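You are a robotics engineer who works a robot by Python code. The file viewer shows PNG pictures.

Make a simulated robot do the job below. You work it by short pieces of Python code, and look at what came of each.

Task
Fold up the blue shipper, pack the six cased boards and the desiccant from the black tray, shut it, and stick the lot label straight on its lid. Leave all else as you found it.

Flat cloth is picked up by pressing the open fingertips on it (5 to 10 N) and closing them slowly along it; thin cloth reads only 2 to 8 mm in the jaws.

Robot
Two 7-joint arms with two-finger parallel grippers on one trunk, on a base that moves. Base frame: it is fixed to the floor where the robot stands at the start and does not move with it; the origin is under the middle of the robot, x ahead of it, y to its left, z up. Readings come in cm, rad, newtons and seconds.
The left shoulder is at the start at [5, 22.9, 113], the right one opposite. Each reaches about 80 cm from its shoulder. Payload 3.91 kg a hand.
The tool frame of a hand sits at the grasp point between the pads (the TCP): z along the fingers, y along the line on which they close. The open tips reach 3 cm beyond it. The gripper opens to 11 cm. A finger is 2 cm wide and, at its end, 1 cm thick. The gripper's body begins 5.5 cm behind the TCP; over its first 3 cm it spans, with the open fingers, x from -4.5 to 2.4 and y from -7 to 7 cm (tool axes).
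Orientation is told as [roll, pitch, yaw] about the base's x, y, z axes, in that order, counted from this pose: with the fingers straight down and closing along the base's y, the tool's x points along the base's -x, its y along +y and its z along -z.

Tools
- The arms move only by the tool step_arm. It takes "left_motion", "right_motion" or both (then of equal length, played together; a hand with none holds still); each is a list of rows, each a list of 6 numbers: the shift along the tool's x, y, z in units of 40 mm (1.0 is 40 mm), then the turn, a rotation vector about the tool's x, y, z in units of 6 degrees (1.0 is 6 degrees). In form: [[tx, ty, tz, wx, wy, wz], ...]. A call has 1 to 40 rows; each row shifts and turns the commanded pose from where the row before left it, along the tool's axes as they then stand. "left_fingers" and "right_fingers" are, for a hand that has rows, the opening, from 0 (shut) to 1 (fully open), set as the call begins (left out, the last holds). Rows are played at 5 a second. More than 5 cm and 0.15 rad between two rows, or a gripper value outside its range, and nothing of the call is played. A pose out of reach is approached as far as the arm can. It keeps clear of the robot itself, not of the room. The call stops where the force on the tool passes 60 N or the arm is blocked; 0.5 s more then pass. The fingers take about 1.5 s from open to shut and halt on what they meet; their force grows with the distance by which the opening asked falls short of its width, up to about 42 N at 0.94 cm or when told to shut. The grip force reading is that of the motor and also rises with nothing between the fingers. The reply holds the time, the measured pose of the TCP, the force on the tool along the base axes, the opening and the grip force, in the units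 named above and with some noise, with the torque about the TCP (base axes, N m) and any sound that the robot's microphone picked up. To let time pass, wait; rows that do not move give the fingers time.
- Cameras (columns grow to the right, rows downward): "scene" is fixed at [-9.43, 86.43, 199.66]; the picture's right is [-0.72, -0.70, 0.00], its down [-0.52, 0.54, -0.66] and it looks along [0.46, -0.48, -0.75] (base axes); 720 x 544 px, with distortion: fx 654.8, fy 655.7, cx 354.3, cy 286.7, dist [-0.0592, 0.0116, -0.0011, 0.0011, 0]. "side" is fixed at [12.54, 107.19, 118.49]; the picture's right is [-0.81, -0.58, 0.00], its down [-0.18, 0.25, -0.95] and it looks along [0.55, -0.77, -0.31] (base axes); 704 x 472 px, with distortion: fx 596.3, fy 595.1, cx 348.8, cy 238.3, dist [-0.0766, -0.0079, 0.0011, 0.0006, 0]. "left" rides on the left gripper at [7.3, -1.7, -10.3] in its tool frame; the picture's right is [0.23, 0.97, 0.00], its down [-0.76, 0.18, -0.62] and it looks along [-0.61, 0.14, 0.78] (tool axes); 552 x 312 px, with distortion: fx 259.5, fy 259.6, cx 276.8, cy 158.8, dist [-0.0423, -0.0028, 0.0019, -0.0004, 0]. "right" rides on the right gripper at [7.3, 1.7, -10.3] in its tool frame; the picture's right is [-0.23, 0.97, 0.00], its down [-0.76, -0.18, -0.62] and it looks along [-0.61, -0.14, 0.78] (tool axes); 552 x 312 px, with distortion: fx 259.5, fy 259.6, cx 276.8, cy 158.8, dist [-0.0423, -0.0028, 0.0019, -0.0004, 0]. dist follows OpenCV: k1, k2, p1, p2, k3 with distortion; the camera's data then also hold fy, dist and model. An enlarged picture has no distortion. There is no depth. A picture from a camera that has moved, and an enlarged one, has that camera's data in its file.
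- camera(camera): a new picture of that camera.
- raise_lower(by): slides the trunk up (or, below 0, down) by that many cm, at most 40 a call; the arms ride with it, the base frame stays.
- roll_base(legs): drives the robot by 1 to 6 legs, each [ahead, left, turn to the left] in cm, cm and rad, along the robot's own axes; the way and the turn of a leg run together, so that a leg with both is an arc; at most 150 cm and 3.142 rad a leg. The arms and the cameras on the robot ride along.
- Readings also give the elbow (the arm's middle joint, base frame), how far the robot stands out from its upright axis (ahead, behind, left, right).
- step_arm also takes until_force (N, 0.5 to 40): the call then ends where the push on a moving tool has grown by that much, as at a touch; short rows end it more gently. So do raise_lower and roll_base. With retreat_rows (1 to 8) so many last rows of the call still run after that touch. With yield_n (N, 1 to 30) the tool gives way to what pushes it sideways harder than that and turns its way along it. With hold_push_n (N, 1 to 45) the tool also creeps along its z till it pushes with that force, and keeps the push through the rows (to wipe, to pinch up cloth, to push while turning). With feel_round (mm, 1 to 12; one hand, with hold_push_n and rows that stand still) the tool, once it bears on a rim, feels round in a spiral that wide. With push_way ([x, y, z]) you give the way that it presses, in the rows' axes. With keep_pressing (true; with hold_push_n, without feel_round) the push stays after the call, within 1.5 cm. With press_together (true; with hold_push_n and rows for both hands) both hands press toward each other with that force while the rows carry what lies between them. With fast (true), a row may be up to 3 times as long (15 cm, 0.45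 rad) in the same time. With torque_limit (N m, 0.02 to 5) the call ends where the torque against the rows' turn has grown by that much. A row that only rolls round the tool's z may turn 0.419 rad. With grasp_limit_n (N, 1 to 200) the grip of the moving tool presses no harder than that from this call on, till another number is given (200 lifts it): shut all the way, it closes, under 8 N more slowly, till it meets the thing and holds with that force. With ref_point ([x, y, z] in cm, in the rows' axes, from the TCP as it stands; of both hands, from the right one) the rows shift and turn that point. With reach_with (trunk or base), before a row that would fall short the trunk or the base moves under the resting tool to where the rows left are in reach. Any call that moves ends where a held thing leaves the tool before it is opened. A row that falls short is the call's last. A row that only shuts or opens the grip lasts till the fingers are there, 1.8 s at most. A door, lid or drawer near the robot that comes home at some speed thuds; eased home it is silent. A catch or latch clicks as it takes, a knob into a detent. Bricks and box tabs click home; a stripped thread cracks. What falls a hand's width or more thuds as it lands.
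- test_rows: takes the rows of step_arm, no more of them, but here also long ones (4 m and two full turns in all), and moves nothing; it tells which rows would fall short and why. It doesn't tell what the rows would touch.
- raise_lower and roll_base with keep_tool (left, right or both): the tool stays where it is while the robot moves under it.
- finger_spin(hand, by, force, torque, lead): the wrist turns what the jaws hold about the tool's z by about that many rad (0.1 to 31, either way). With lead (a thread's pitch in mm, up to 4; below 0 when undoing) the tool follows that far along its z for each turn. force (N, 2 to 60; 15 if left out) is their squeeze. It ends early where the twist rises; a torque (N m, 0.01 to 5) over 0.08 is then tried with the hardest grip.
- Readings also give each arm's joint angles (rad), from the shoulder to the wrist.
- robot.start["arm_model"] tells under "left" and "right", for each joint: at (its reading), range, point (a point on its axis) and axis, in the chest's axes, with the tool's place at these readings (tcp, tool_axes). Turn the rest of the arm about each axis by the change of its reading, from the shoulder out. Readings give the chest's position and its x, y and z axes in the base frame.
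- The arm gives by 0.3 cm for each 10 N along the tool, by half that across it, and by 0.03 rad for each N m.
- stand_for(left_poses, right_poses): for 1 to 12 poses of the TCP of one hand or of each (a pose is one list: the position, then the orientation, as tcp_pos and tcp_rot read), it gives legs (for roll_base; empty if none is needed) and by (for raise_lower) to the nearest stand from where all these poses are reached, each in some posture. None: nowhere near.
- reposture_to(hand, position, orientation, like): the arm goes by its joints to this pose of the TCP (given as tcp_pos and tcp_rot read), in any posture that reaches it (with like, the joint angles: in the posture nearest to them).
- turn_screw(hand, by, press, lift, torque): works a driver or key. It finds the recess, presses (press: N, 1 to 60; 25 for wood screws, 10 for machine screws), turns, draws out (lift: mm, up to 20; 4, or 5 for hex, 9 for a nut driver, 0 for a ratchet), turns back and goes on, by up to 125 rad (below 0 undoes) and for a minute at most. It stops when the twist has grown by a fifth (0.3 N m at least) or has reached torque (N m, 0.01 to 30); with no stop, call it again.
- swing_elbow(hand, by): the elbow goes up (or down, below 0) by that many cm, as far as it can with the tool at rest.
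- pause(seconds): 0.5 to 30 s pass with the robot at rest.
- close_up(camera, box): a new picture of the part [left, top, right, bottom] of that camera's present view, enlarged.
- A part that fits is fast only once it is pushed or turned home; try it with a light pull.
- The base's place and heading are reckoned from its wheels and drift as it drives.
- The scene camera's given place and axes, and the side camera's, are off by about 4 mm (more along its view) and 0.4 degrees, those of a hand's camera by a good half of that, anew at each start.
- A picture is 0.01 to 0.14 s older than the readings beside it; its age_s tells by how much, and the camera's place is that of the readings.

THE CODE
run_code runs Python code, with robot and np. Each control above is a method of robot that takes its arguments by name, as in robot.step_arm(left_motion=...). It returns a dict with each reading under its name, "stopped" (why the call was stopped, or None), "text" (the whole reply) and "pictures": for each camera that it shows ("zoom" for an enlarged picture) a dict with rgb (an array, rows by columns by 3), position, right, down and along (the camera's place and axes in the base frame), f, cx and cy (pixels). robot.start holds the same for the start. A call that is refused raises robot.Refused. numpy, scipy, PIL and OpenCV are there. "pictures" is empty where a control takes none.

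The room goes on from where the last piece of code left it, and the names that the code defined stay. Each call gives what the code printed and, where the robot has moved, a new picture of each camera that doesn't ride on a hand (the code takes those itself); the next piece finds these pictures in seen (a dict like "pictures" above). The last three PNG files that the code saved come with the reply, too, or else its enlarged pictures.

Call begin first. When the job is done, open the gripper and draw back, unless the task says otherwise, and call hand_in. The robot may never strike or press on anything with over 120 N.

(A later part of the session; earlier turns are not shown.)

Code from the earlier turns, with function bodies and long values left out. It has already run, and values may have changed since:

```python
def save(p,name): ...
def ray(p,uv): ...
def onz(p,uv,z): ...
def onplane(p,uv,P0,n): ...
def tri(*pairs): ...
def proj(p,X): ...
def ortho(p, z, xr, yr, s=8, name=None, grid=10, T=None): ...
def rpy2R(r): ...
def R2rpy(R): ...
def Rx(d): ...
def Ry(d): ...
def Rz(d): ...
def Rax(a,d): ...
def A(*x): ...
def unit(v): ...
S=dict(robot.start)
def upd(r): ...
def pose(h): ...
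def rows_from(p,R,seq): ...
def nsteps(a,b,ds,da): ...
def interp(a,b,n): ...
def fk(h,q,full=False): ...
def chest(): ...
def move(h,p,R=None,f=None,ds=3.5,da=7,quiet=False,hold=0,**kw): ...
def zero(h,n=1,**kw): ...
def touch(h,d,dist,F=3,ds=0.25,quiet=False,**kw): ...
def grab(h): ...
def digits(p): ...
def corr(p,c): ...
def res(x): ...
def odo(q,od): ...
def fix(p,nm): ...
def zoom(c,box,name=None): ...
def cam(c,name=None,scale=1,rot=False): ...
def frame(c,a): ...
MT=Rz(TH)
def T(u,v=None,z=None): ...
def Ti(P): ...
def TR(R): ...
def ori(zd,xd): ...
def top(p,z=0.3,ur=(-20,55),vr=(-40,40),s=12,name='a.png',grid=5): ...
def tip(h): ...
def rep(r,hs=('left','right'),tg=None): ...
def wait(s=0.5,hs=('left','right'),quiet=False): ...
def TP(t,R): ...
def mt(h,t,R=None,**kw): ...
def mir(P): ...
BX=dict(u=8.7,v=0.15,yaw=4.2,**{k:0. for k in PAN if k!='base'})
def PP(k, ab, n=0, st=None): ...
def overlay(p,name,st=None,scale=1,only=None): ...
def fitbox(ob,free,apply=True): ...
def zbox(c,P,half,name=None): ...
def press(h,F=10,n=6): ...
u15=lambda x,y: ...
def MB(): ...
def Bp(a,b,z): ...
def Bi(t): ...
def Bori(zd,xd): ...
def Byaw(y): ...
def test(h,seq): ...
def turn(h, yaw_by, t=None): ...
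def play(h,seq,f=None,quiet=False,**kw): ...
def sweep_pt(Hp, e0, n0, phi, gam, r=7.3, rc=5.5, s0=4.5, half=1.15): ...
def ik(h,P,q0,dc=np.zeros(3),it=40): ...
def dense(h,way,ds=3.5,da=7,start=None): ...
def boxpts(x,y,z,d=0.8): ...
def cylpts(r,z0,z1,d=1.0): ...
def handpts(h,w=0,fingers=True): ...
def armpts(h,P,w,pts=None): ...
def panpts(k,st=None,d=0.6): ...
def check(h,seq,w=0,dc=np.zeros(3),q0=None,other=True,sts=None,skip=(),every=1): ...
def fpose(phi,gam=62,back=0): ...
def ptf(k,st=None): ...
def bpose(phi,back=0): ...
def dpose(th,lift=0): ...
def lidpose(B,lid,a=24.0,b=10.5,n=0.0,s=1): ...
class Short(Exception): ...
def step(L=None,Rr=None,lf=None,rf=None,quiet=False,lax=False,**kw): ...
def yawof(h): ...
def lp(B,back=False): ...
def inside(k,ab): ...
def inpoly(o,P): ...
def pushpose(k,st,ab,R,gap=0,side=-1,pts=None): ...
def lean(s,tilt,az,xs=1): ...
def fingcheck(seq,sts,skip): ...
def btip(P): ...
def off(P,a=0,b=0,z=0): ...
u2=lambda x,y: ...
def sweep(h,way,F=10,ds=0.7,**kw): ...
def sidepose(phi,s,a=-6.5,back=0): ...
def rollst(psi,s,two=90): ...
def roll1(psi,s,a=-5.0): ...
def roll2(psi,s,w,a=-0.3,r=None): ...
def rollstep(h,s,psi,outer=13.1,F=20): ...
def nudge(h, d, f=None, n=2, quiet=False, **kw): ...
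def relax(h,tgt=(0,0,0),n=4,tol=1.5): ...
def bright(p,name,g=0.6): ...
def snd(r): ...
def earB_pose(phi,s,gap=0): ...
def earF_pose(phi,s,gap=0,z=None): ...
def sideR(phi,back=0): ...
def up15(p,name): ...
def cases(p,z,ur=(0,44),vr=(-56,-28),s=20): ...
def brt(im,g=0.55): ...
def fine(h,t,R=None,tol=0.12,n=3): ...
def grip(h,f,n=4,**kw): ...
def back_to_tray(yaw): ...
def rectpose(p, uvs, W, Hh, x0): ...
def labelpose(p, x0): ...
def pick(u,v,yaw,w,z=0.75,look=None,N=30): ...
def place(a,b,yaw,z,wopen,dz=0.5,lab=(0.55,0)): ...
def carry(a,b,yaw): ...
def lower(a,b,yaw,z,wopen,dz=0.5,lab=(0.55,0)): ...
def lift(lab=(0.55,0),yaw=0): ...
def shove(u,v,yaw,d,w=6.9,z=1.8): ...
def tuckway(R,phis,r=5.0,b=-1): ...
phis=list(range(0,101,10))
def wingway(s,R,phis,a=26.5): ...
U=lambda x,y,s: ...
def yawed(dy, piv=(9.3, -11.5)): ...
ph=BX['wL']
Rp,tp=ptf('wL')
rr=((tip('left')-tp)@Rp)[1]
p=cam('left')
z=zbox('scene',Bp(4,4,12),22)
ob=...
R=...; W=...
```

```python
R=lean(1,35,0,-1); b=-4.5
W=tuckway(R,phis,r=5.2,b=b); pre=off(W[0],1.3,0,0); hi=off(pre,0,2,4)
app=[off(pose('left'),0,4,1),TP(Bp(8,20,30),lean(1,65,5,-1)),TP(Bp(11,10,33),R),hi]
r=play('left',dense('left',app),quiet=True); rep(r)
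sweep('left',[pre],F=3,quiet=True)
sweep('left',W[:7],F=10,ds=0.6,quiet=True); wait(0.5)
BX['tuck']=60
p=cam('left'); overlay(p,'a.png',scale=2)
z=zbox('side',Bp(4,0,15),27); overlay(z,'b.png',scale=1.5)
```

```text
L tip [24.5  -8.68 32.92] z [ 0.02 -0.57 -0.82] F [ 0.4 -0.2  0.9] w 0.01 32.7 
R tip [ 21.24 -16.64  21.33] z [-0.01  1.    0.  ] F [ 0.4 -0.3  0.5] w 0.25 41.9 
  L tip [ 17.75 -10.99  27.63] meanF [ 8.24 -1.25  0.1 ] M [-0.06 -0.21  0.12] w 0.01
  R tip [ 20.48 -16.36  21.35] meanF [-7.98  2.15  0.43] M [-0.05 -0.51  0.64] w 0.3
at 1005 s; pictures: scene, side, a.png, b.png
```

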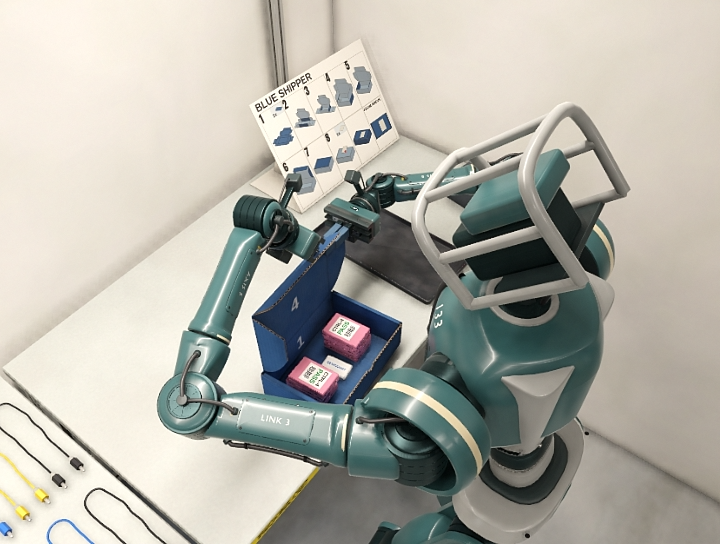

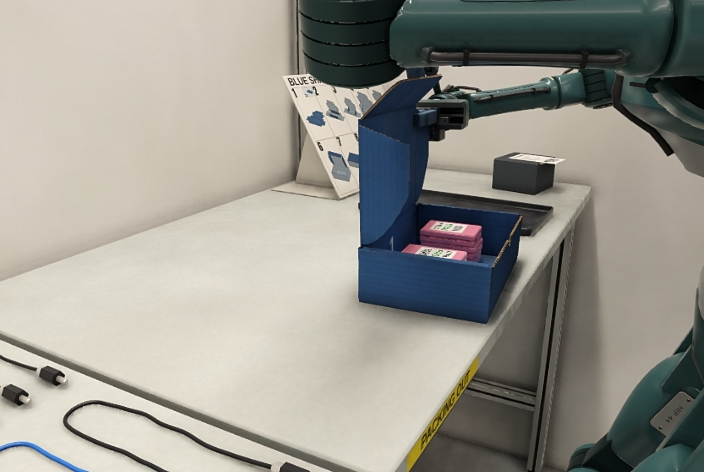

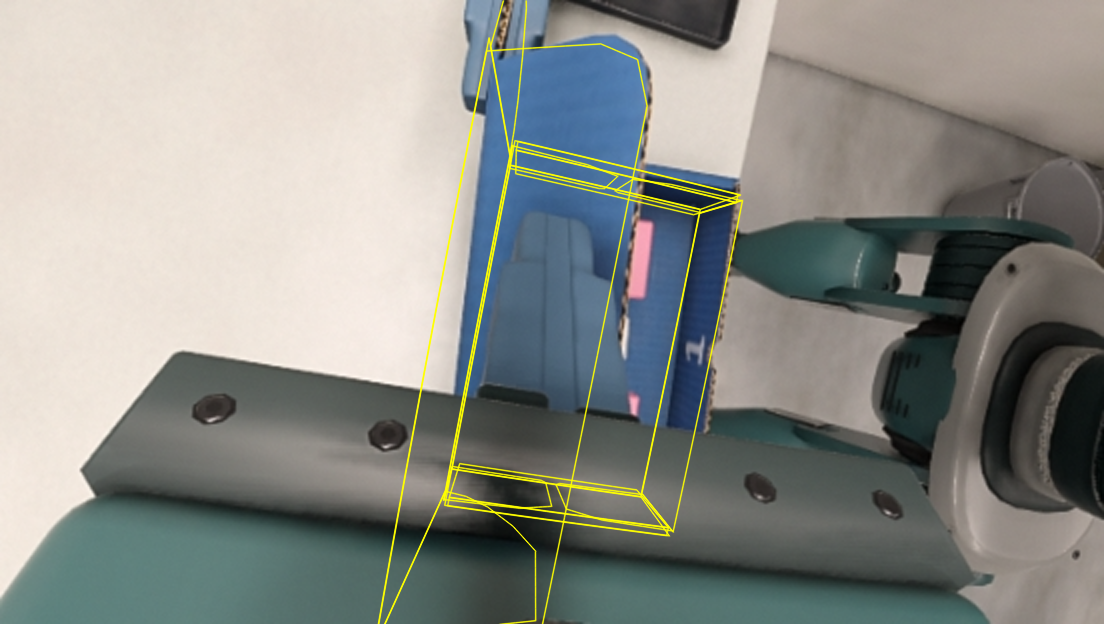

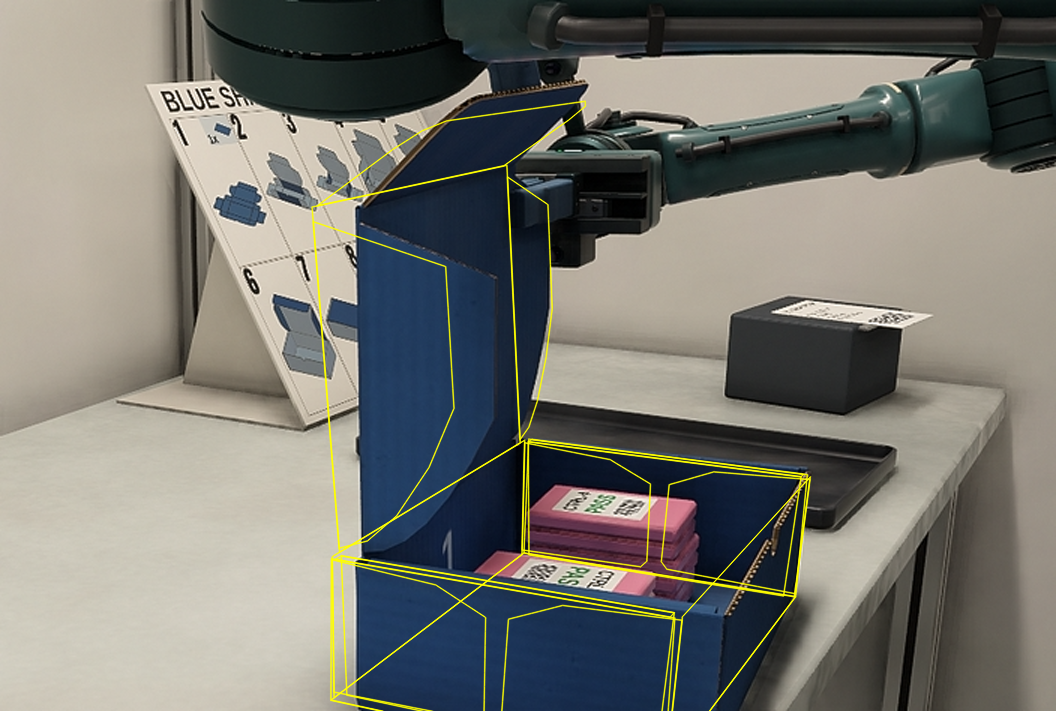

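```python
W1=[pushpose('tuck',dict(BX,tuck=ph),(32.06+r_,b),R) for ph,r_ in ((56,4.4),(64,4.1),(72,3.9),(80,3.8))]
print(tip('left'),[Ti(w[0]+3*w[1][:,2]).round(1).tolist() for w in W1])
sweep('left',W1,F=10,ds=0.4,quiet=True); wait(0.5)
zbox('side',Bp(4,0,15),27,'c.png')
t=tip('left')
play('left',dense('left',[TP(t+A(0.8,0,2),R),TP(t+A(1.2,0,5.5),R)],ds=0.7),quiet=True); wait(0.5)
BX['tuck']=45
p=cam('left'); overlay(p,'a.png',scale=2)
z=zbox('side',Bp(4,0,15),27); overlay(z,'b.png',scale=1.5)
```

```text
[ 17.75 -10.99  27.63] [[18.4, -10.9, 27.5], [18.1, -10.9, 26.9], [17.9, -10.9, 26.3], [17.6, -10.9, 25.7]]
  L tip [ 17.13 -10.83  25.91] meanF [ 1.12 -1.96  4.96] M [-0.09  0.03  0.03] w 0.01
  R tip [ 21.   -16.47  21.31] meanF [-0.84  2.35 -0.08] M [-0.01 -0.14  0.29] w 0.24
  L tip [ 18.73 -10.91  31.12] meanF [0.08 0.07 0.27] M [-0.   -0.02  0.01] w 0.01
  R tip [ 21.15 -16.6   21.3 ] meanF [ 0.18 -0.64  0.08] M [-0.01  0.01  0.15] w 0.25
at 1011 s; pictures: scene, side, c.png, a.png, b.png
```

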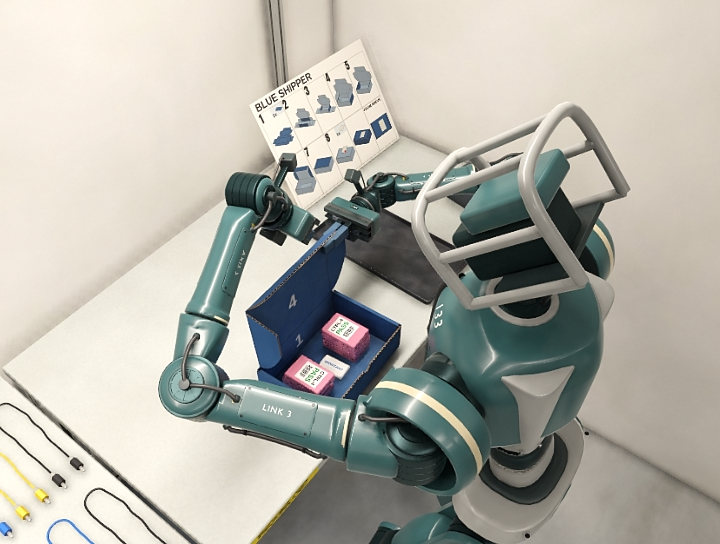

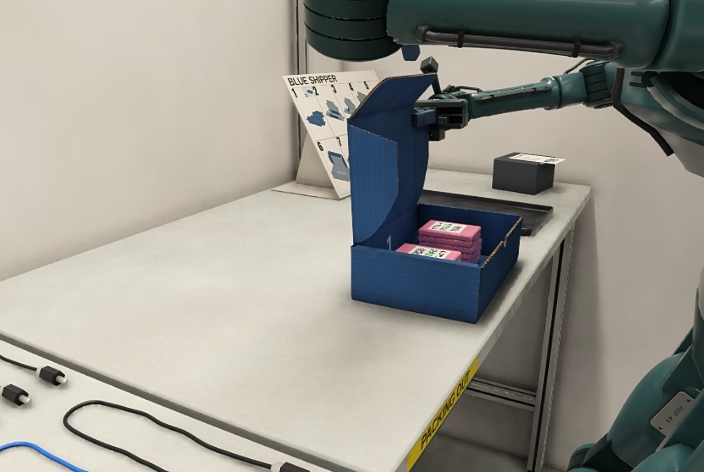

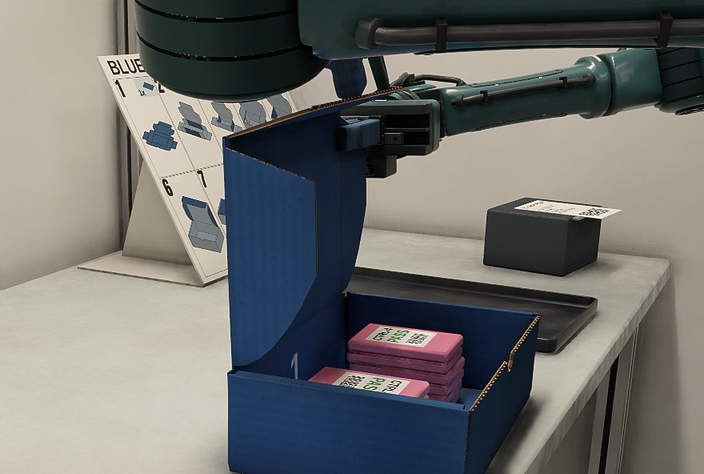

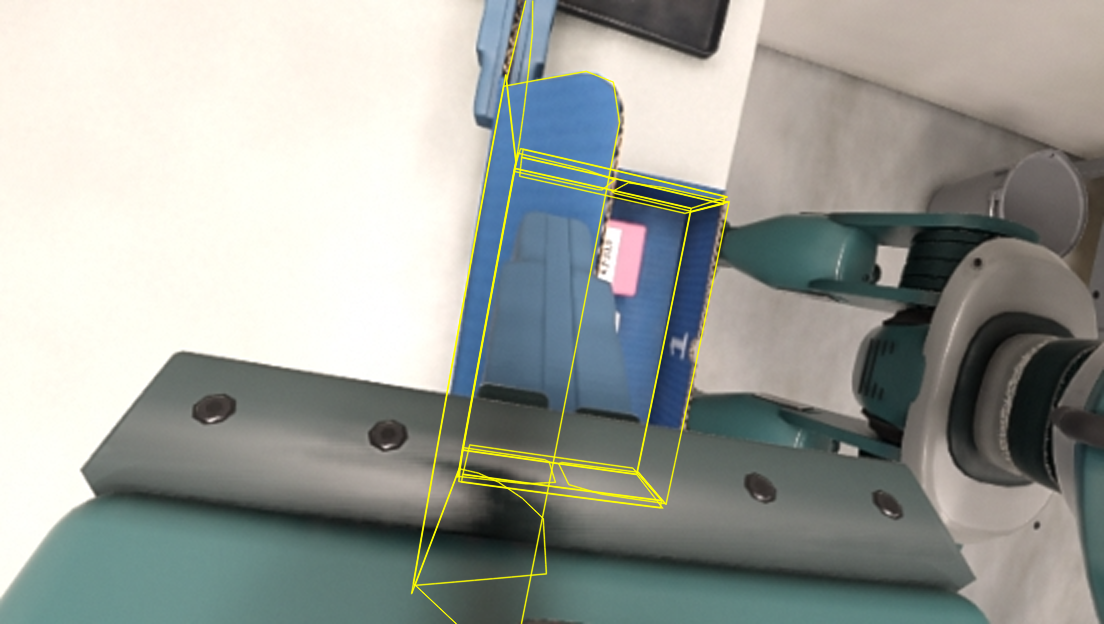

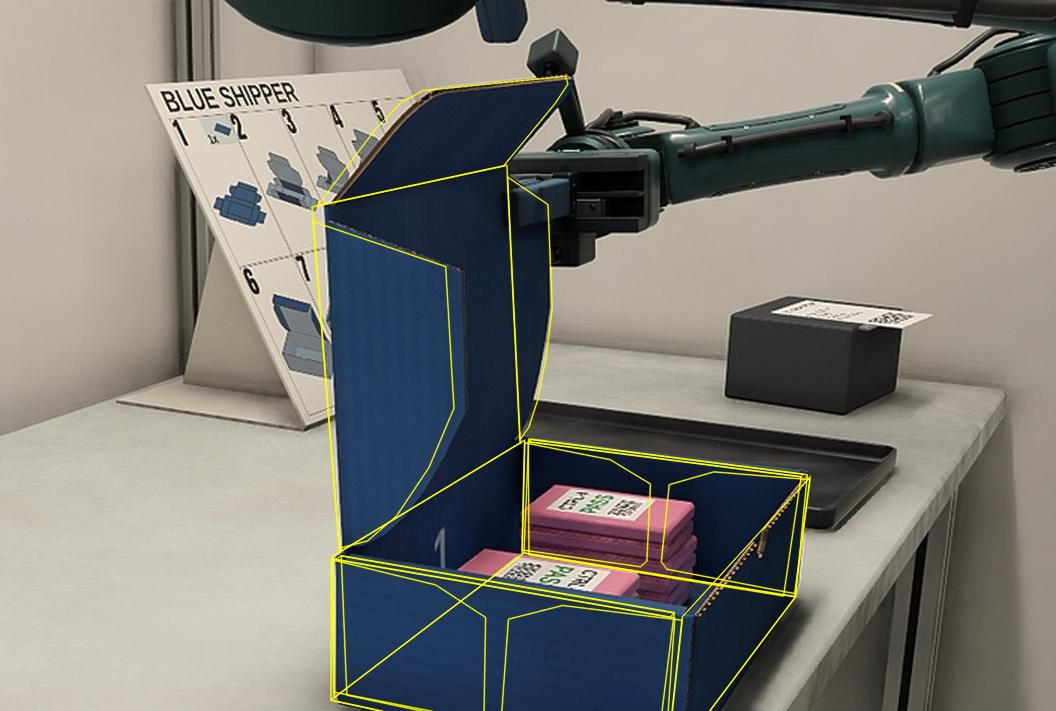

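```python
BX.update(yawed(1.2)); 
W1=[pushpose('tuck',dict(BX,tuck=ph),(32.06+r_,b),R) for ph,r_ in ((35,5.5),(45,5.5),(60,5.3),(75,5.0),(90,4.8),(97,4.85),(105,4.9))]
print(tip('left'),[Ti(w[0]+3*w[1][:,2]).round(1).tolist() for w in W1])
sweep('left',W1,F=12,ds=0.5,quiet=True); wait(0.5)
BX['tuck']=103
z=zbox('side',Bp(4,0,15),27); overlay(z,'c.png',scale=1.5)
play('left',dense('left',W1[::-1][1:-1]+[off(W1[1],0,1,4)],ds=0.8),quiet=True); wait(0.5)
BX['tuck']=65
p=cam('left'); overlay(p,'a.png',scale=2)
z=zbox('side',Bp(4,0,15),27); overlay(z,'b.png',scale=1.5)
```

```text
[ 18.73 -10.91  31.12] [[19.3, -10.9, 29.2], [18.3, -10.9, 28.8], [17.2, -11.0, 27.8], [16.5, -11.0, 26.5], [16.2, -11.0, 25.0], [16.0, -11.0, 24.4], [15.9, -11.0, 23.8]]
  L tip [ 15.75 -10.79  24.22] meanF [ 2.66 -1.79  4.85] M [-0.08 -0.1   0.03] w 0.01
  R tip [ 20.97 -16.6   21.33] meanF [-3.35  0.69  0.17] M [-0.02 -0.2   0.19] w 0.25
  L tip [ 18.26 -10.2   32.59] meanF [-0.31  0.07  0.1 ] M [ 0.02 -0.01 -0.03] w 0.01
  R tip [ 21.05 -16.67  21.42] meanF [-0.26 -0.82 -0.22] M [-0.   -0.04  0.08] w 0.25
at 1020 s; pictures: scene, side, c.png, a.png, b.png
```

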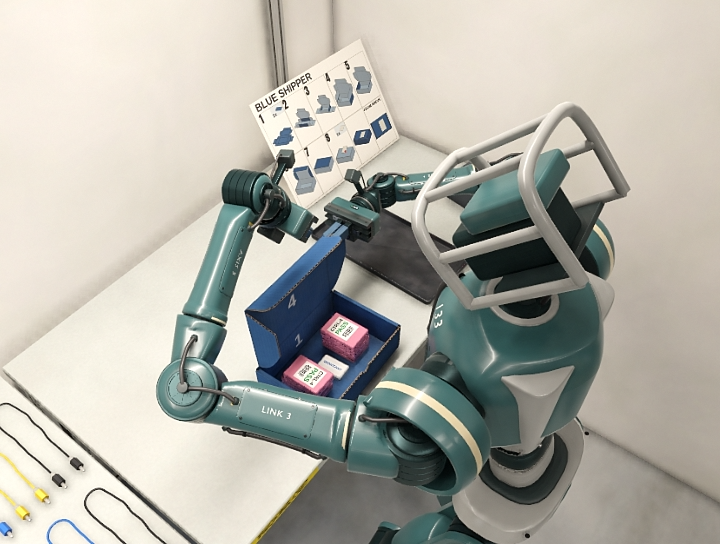

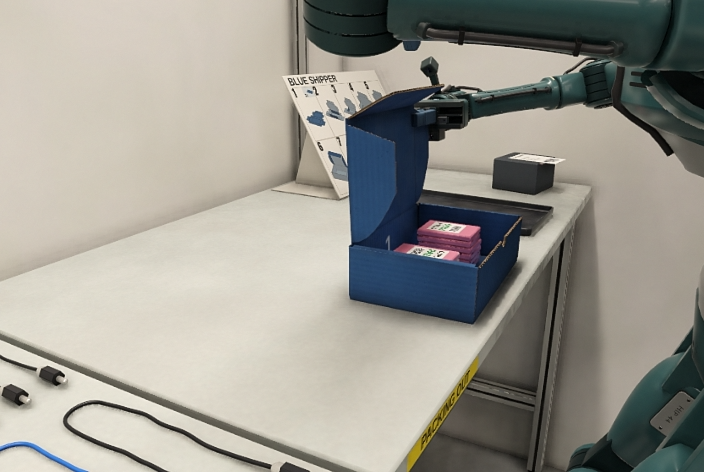

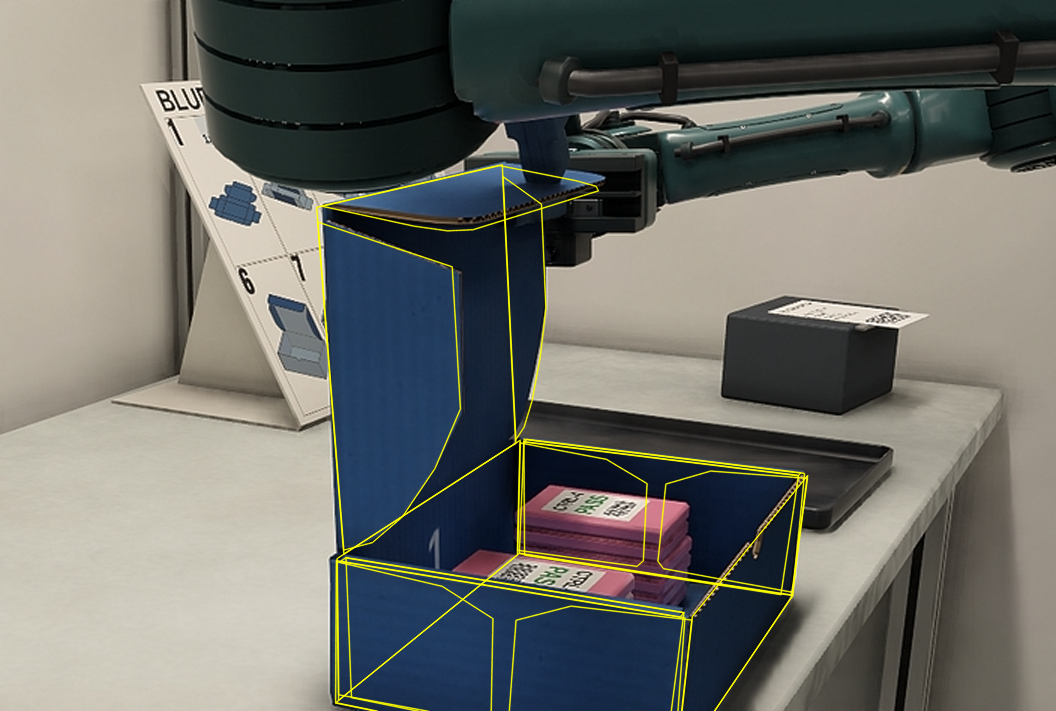

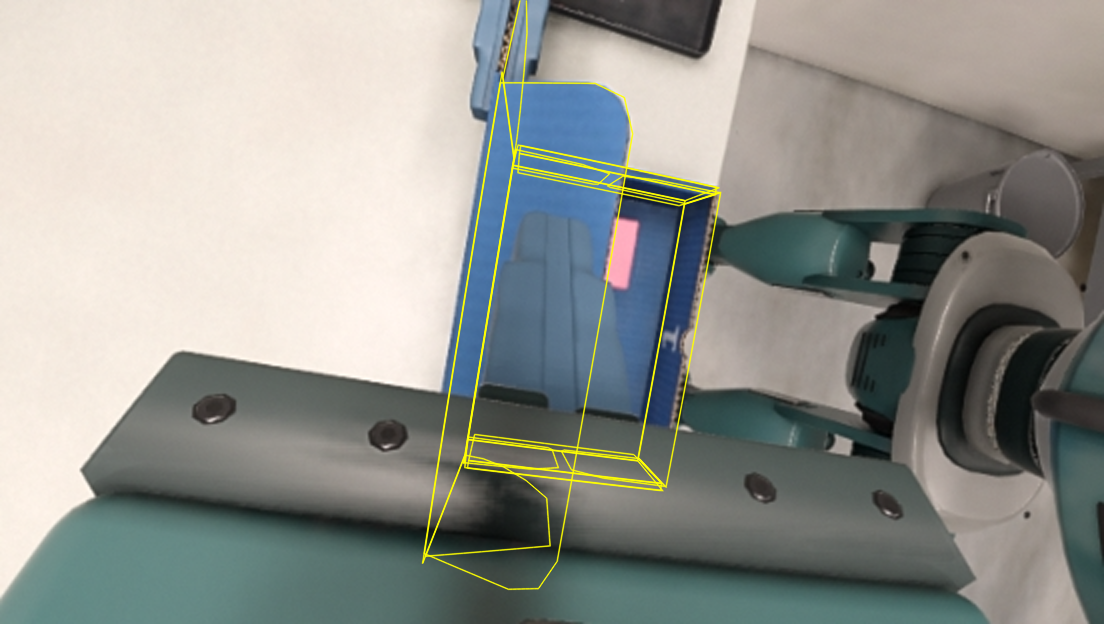

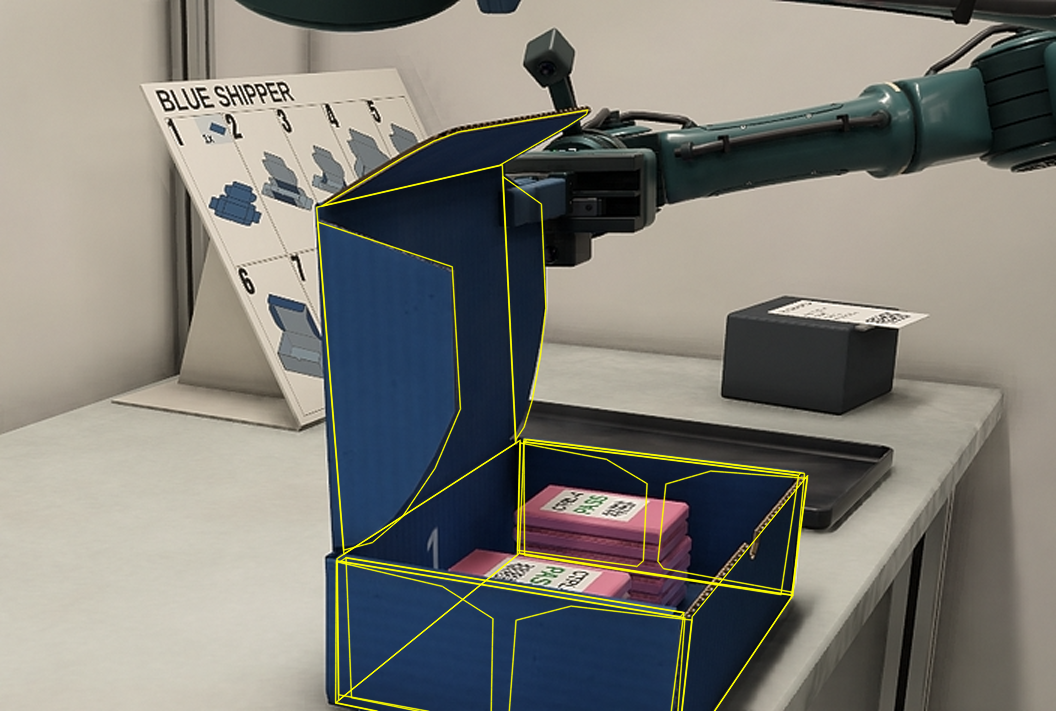

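```python
ob=[(z,'lid',(32.06,11.78),U(318,205,1.5)),(z,'sL',(8.15,20.17,-0.15),U(329,555,1.5)),(z,'tuck',(38.72,-9.2),U(589,109,1.5)),(z,'tuck',(38.72,9.2),U(462,128,1.5)),(z,'sR',(-8.15,-20.17,-0.15),U(806,472,1.5)),(z,'wL',(29.2,18.1),U(452,267,1.5)),
    (p,'sR',(-8.15,-20.17,-0.15),U(717,187,2)),(p,'tuck',(38.72,-9.2),U(631,138,2)),(p,'lid',(32.06,-11.78),U(500,76,2))]
fitbox(ob,['u','v','yaw','lid','tuck','wL'])
def tuckpinch(ang,r=2.0,b=-1,back=0,xs=1):
    Rp,tp=ptf('tuck'); c,s_=np.cos(np.radians(ang)),np.sin(np.radians(ang))
    zd=Rp@A(-c,-s_,0); xd=xs*(Rp@A(s_,-c,0))
    return TP(PP('tuck',(32.06+r,b))-back*zd,ori(zd,xd))
for ang in (25,35):
    P1=tuckpinch(ang); P0=tuckpinch(ang,back=8)
    app=[TP(Bp(2,3,33),lean(1,50,35,-1)),P0,P1]
    seq=dense('left',app); print(btip(P0),btip(P1),P1[1].T@MT); check('left',seq,3.5,every=2); fingcheck(seq[:-3],[BX]*99,()); test('left',seq)
```

```text
{'u': 10.77, 'v': -6.56, 'yaw': 1.84, 'lid': -3.79, 'tuck': 64.2, 'wL': 94.45} res [-0.1   0.09  0.39  0.16 -0.04 -0.01 -0.21  0.12 -0.34 -0.08  0.    0.01 -0.03  0.14  0.14 -0.07  0.21 -0.09]
[ 1.89  2.38 28.5 ] [ 8.14 -1.   24.81] [[-0.33 -0.92  0.22]
 [-0.51 -0.02 -0.86]
 [ 0.79 -0.4  -0.46]]
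left 19 {'err': (4.8, 15), 'ang': (7.7, 15), 'marg': (0.0, 10, 4), 'other': (8.8, 18), 'table': (22.2, 18), 'body': (1.6, 18, 'tuck')} q [ 1.59  0.63 -1.6   2.4  -2.65  1.33  0.15]
 fingers (2.2, 15, 'tuck')
left left hand would fall short: row 12, 13, 14, 15, 16 (row 12: joint 4 at its end (1 is at the shoulder); short by 0.5 cm and 0.105 rad; another posture of the arm reaches the last pose; with reach_with the robot looks for a place from which the rows are in reach)
[ 2.49  3.59 28.14] [ 8.14 -1.   24.81] [[-0.47 -0.83  0.29]
 [-0.51 -0.02 -0.86]
 [ 0.72 -0.55 -0.42]]
left 19 {'err': (5.9, 15), 'ang': (8.2, 15), 'marg': (0.0, 10, 4), 'other': (8.9, 18), 'table': (21.6, 18), 'body': (0.4, 18, 'tuck')} q [ 1.35  0.76 -1.4   2.41 -2.67  1.1  -0.07]
 fingers (1.3, 15, 'tuck')
left left hand would fall short: row 12, 13, 14, 15, 16 (row 12: joint 4 at its end (1 is at the shoulder); short by 0.5 cm and 0.087 rad; another posture of the arm reaches the last pose; with reach_with the robot looks for a place from which the rows are in reach)
at 1020 s; pictures: scene, side
```

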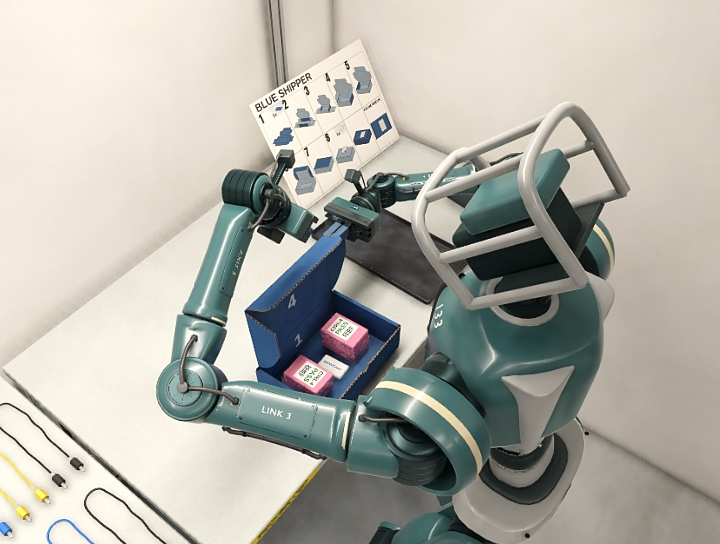

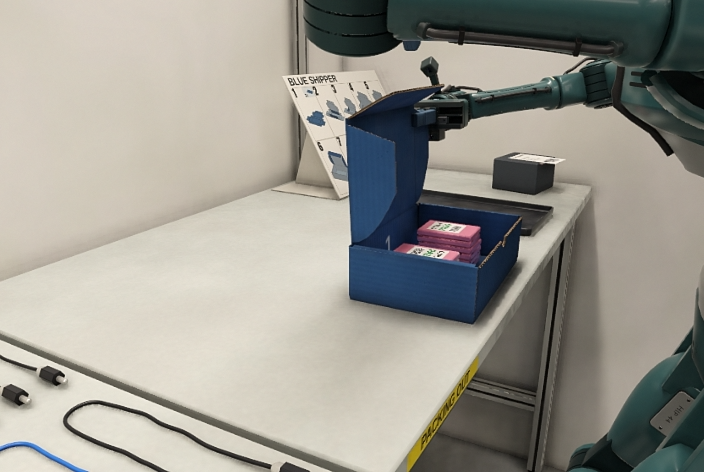

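```python
P1=tuckpinch(90,r=4.3,b=4.2); P0=tuckpinch(90,r=4.3,b=4.2,back=9.5)
app=[TP(Bp(6,12,33),lean(1,50,0,-1)),off(P0,0,2,2),P0]
seq=dense('left',app+[P1]); print(btip(P0),btip(P1),P1[1].T@MT); check('left',seq,1.8,every=2); test('left',seq)
r=play('left',dense('left',app),f=2.0/11,quiet=True); rep(r); print(fine('left',Ti(P0[0]+3*P0[1][:,2]),P0[1])); wait(0.5,quiet=True)
p=cam('left'); overlay(p,'a.png',scale=2)
```

```text
[ 6.16 13.7  25.98] [ 6.16  4.2  25.98] [[-0.86 -0.03  0.51]
 [-0.51 -0.02 -0.86]
 [ 0.03 -1.   -0.  ]]
left 20 {'err': (0.0, 19), 'ang': (0.0, 19), 'marg': (0.54, 8, 4), 'other': (14.0, 0), 'table': (15.2, 19), 'body': (0.7, 19, 'wL')} q [ 0.59  0.85 -0.61  1.93 -0.77  0.88 -2.22]
left every row is in reach
L tip [16.44  7.44 26.  ] z [ 0.03 -1.   -0.  ] F [-1.1 -0.1  0.3] w 1.99 0.0 
R tip [ 21.05 -16.66  21.42] z [-0.02  1.    0.  ] F [-0.3 -1.  -0.4] w 0.25 42.3 
[-0.04  0.11  0.02]
at 1024 s; pictures: scene, side, a.png
```

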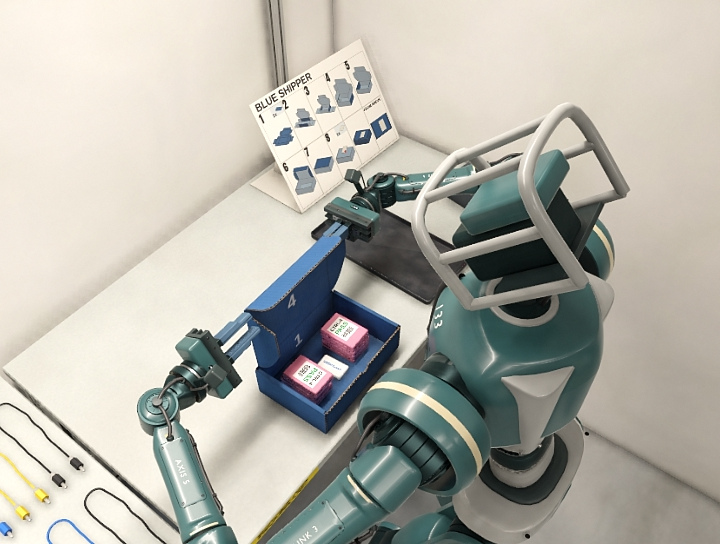

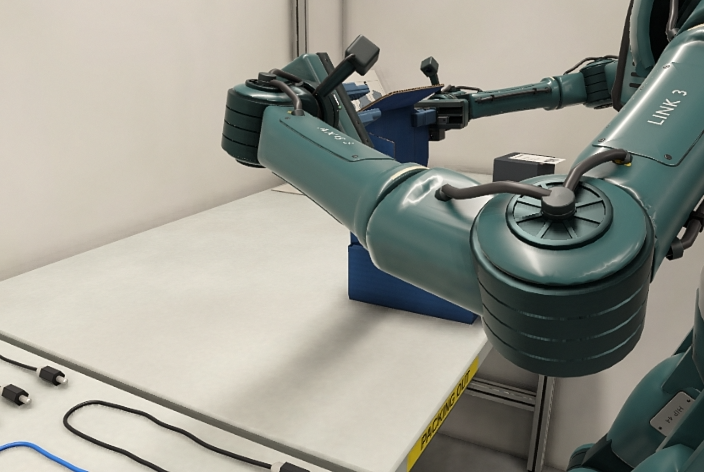

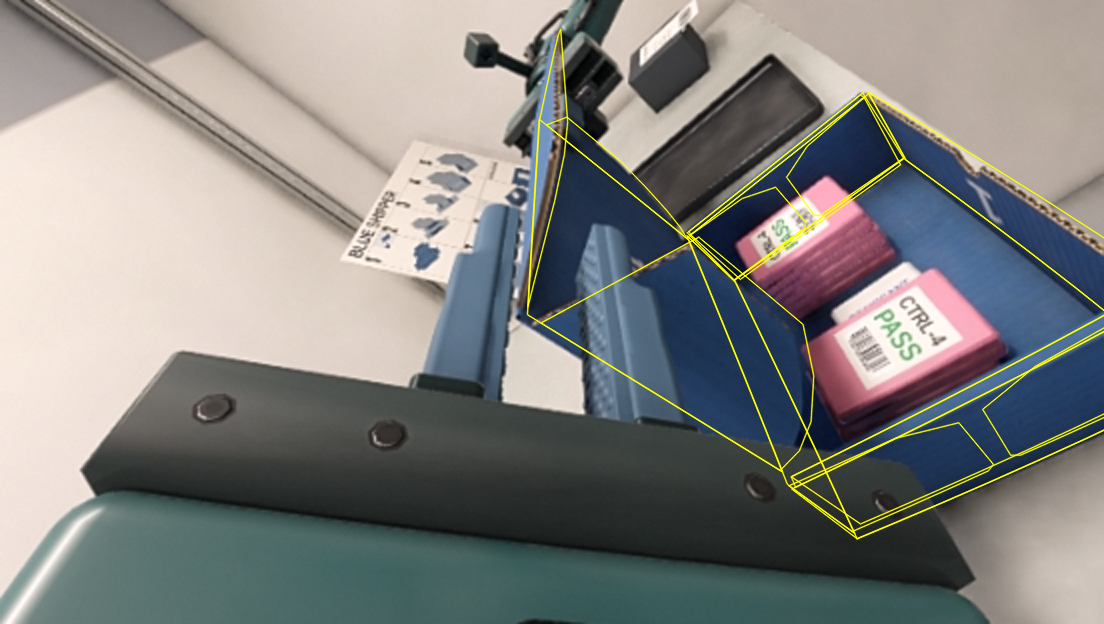

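```python
P1=tuckpinch(90,r=4.3,b=4.7); nrm=ptf('tuck')[0]@A(0,0,-1); P1=(P1[0]+MT@nrm*0.1,P1[1])
sweep('left',[P1],F=3,ds=0.7,quiet=True); print(fine('left',Ti(P1[0]+3*P1[1][:,2]),P1[1]))
grip('left',0.8/11,3); rep(grip('left',0,5,grasp_limit_n=200)); wait(0.5)
grip('right',2.2/11,4)
play('right',dense('right',[off(pose('right'),0,-11,0)],ds=1.2),quiet=True); wait(0.5)
p=cam('right'); overlay(p,'a.png',scale=2)
z=zbox('scene',Bp(4,0,14),24); overlay(z,'b.png',scale=1.5)
```

```text
[ 0.12 -0.01  0.03]
L tip [16.93 -1.71 26.07] z [ 0.03 -1.   -0.  ] F [ 0.6 -0.2  2.2] w 0.22 41.9 
R tip [ 21.03 -16.66  21.42] z [-0.02  1.    0.  ] F [-0.9  0.3  1.2] w 0.25 42.1 
  L tip [16.93 -1.71 26.07] meanF [ 0.25 -0.06  2.45] M [ 0.22 -0.07 -0.12] w 0.22
  R tip [ 21.03 -16.66  21.42] meanF [ 0.32 -0.2  -0.06] M [ 0.02 -0.07  0.07] w 0.25
  L tip [16.91 -1.71 26.07] meanF [-0.01 -0.04  2.84] M [ 0.23 -0.08 -0.14] w 0.22
  R tip [ 21.24 -27.59  21.47] meanF [-0.07 -0.04  0.21] M [-0.   -0.01 -0.01] w 2.25
at 1037 s; pictures: scene, side, a.png, b.png
```

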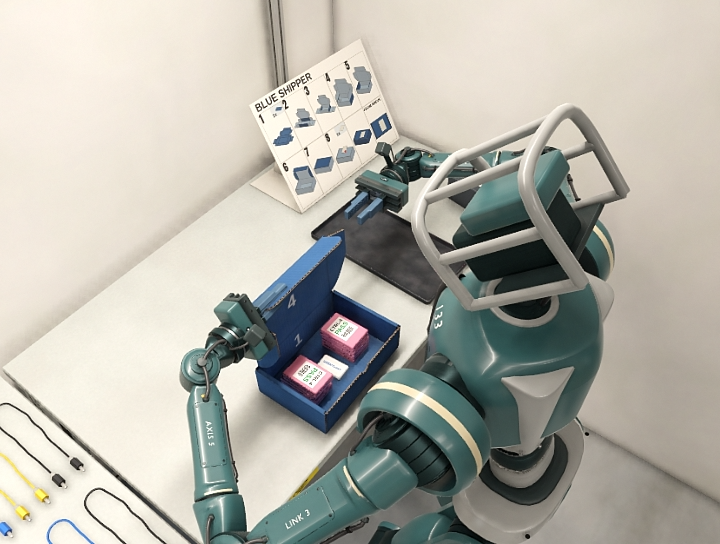

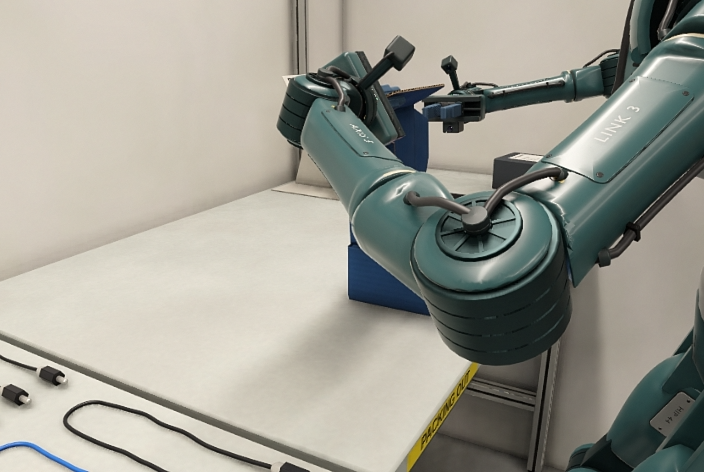

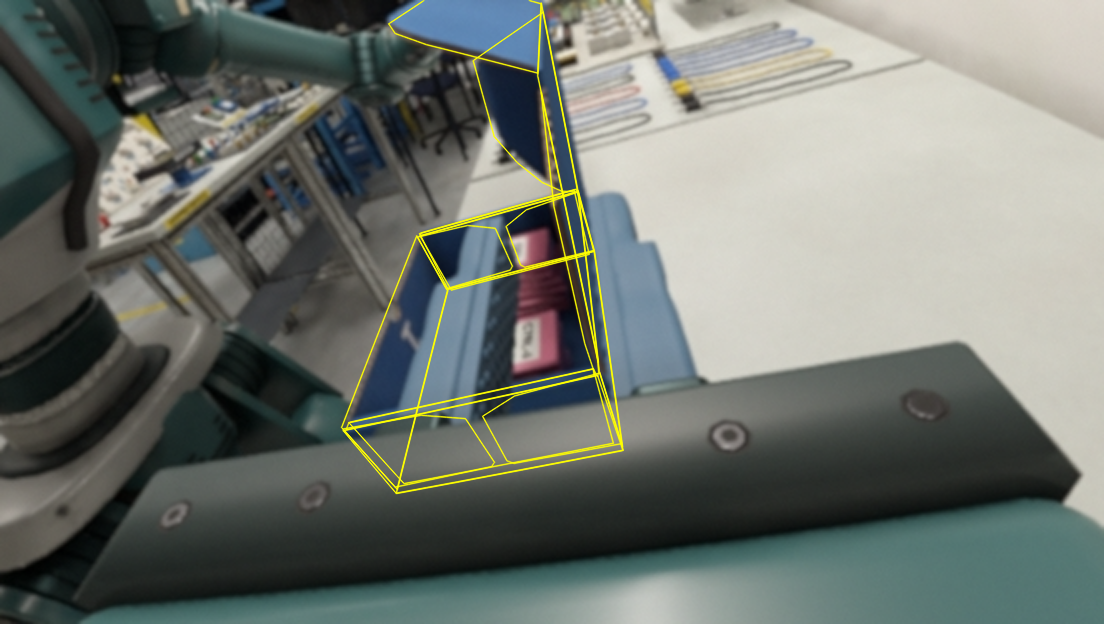

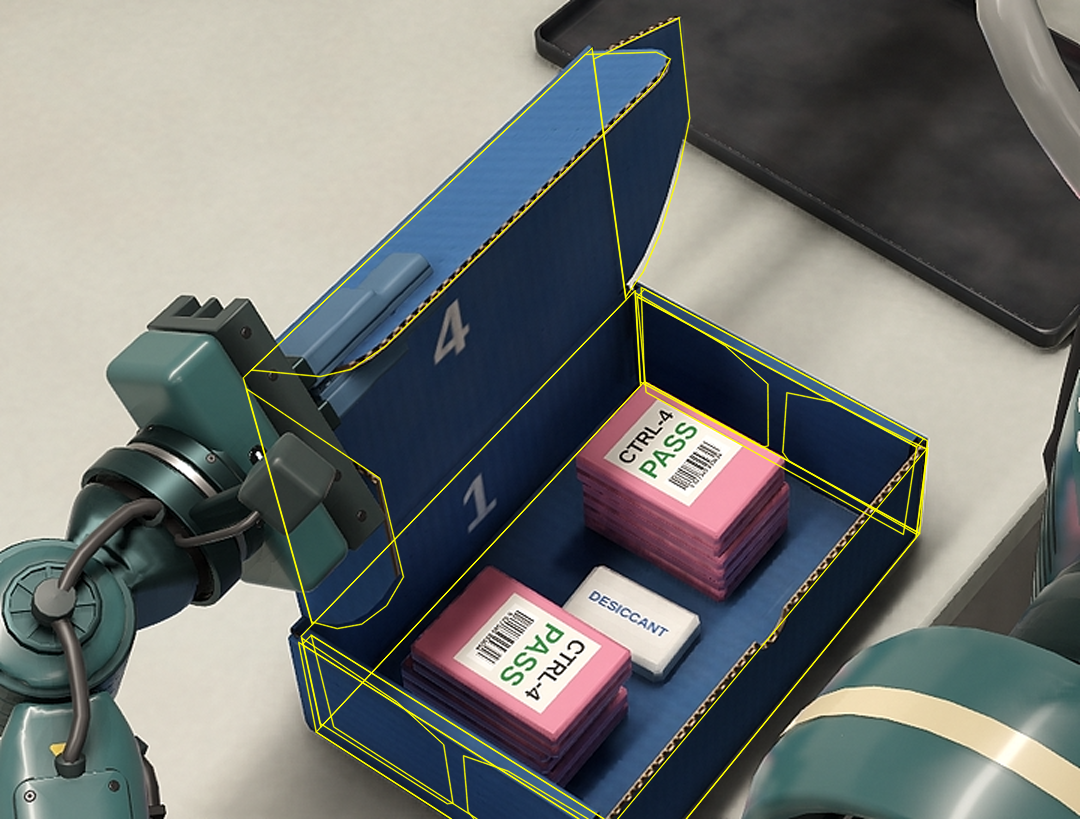

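```python
R=lean(-1,85,8,-1)
ph1=list(range(0,91,10))
W=[pushpose('wR',dict(BX,wR=ph),(26.5,-(11.78+4.9-np.sin(np.radians(max(ph-8,0))))),R) for ph in ph1]
preW=off(W[0],1.3,0,0); outW=off(preW,-0.3,-5,0)
seq=dense('right',[outW,preW]+W); check('right',seq,0,every=3,skip=('wR',)); test('right',seq)
r=play('right',dense('right',[outW],ds=1.5),f=0,quiet=True)
sweep('right',[preW],F=3,quiet=True)
sweep('right',W,F=8,ds=0.6,quiet=True); wait(0.5)
BX['wR']=88
z=zbox('scene',Bp(4,0,14),24); overlay(z,'c.png',scale=1.5)
play('right',dense('right',W[::-1][1:4]+[off(W[6],-0.8,-2.8,0)],ds=0.8),quiet=True); wait(0.5)
BX['wR']=53
p=cam('right'); overlay(p,'a.png',scale=2)
z=zbox('scene',Bp(4,0,14),24); overlay(z,'b.png',scale=1.5)
```

```text
right 14 {'err': (0.0, 13), 'ang': (0.0, 13), 'marg': (0.63, 13, 4), 'other': (17.5, 13), 'table': (14.4, 3), 'body': (8.5, 13, 'lid')} q [ 1.    1.15 -1.35  1.89 -0.2   0.72 -1.79]
right every row is in reach
  L tip [16.78 -1.54 26.15] meanF [-1.25  0.75  3.46] M [ 0.19 -0.05 -0.51] w 0.22
  R tip [ 16.52 -18.64  18.76] meanF [ 1.64 -1.97 -0.9 ] M [-0.01 -0.02 -0.09] w 0.01
  L tip [16.83 -1.56 25.98] meanF [-0.22 -0.6   2.81] M [ 0.19 -0.06 -0.13] w 0.22
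  R tip [ 16.87 -23.68  18.25] meanF [-0.02  0.04 -0.14] M [-0.   -0.02 -0.02] w 0.01
at 1048 s; pictures: scene, side, c.png, a.png, b.png
```

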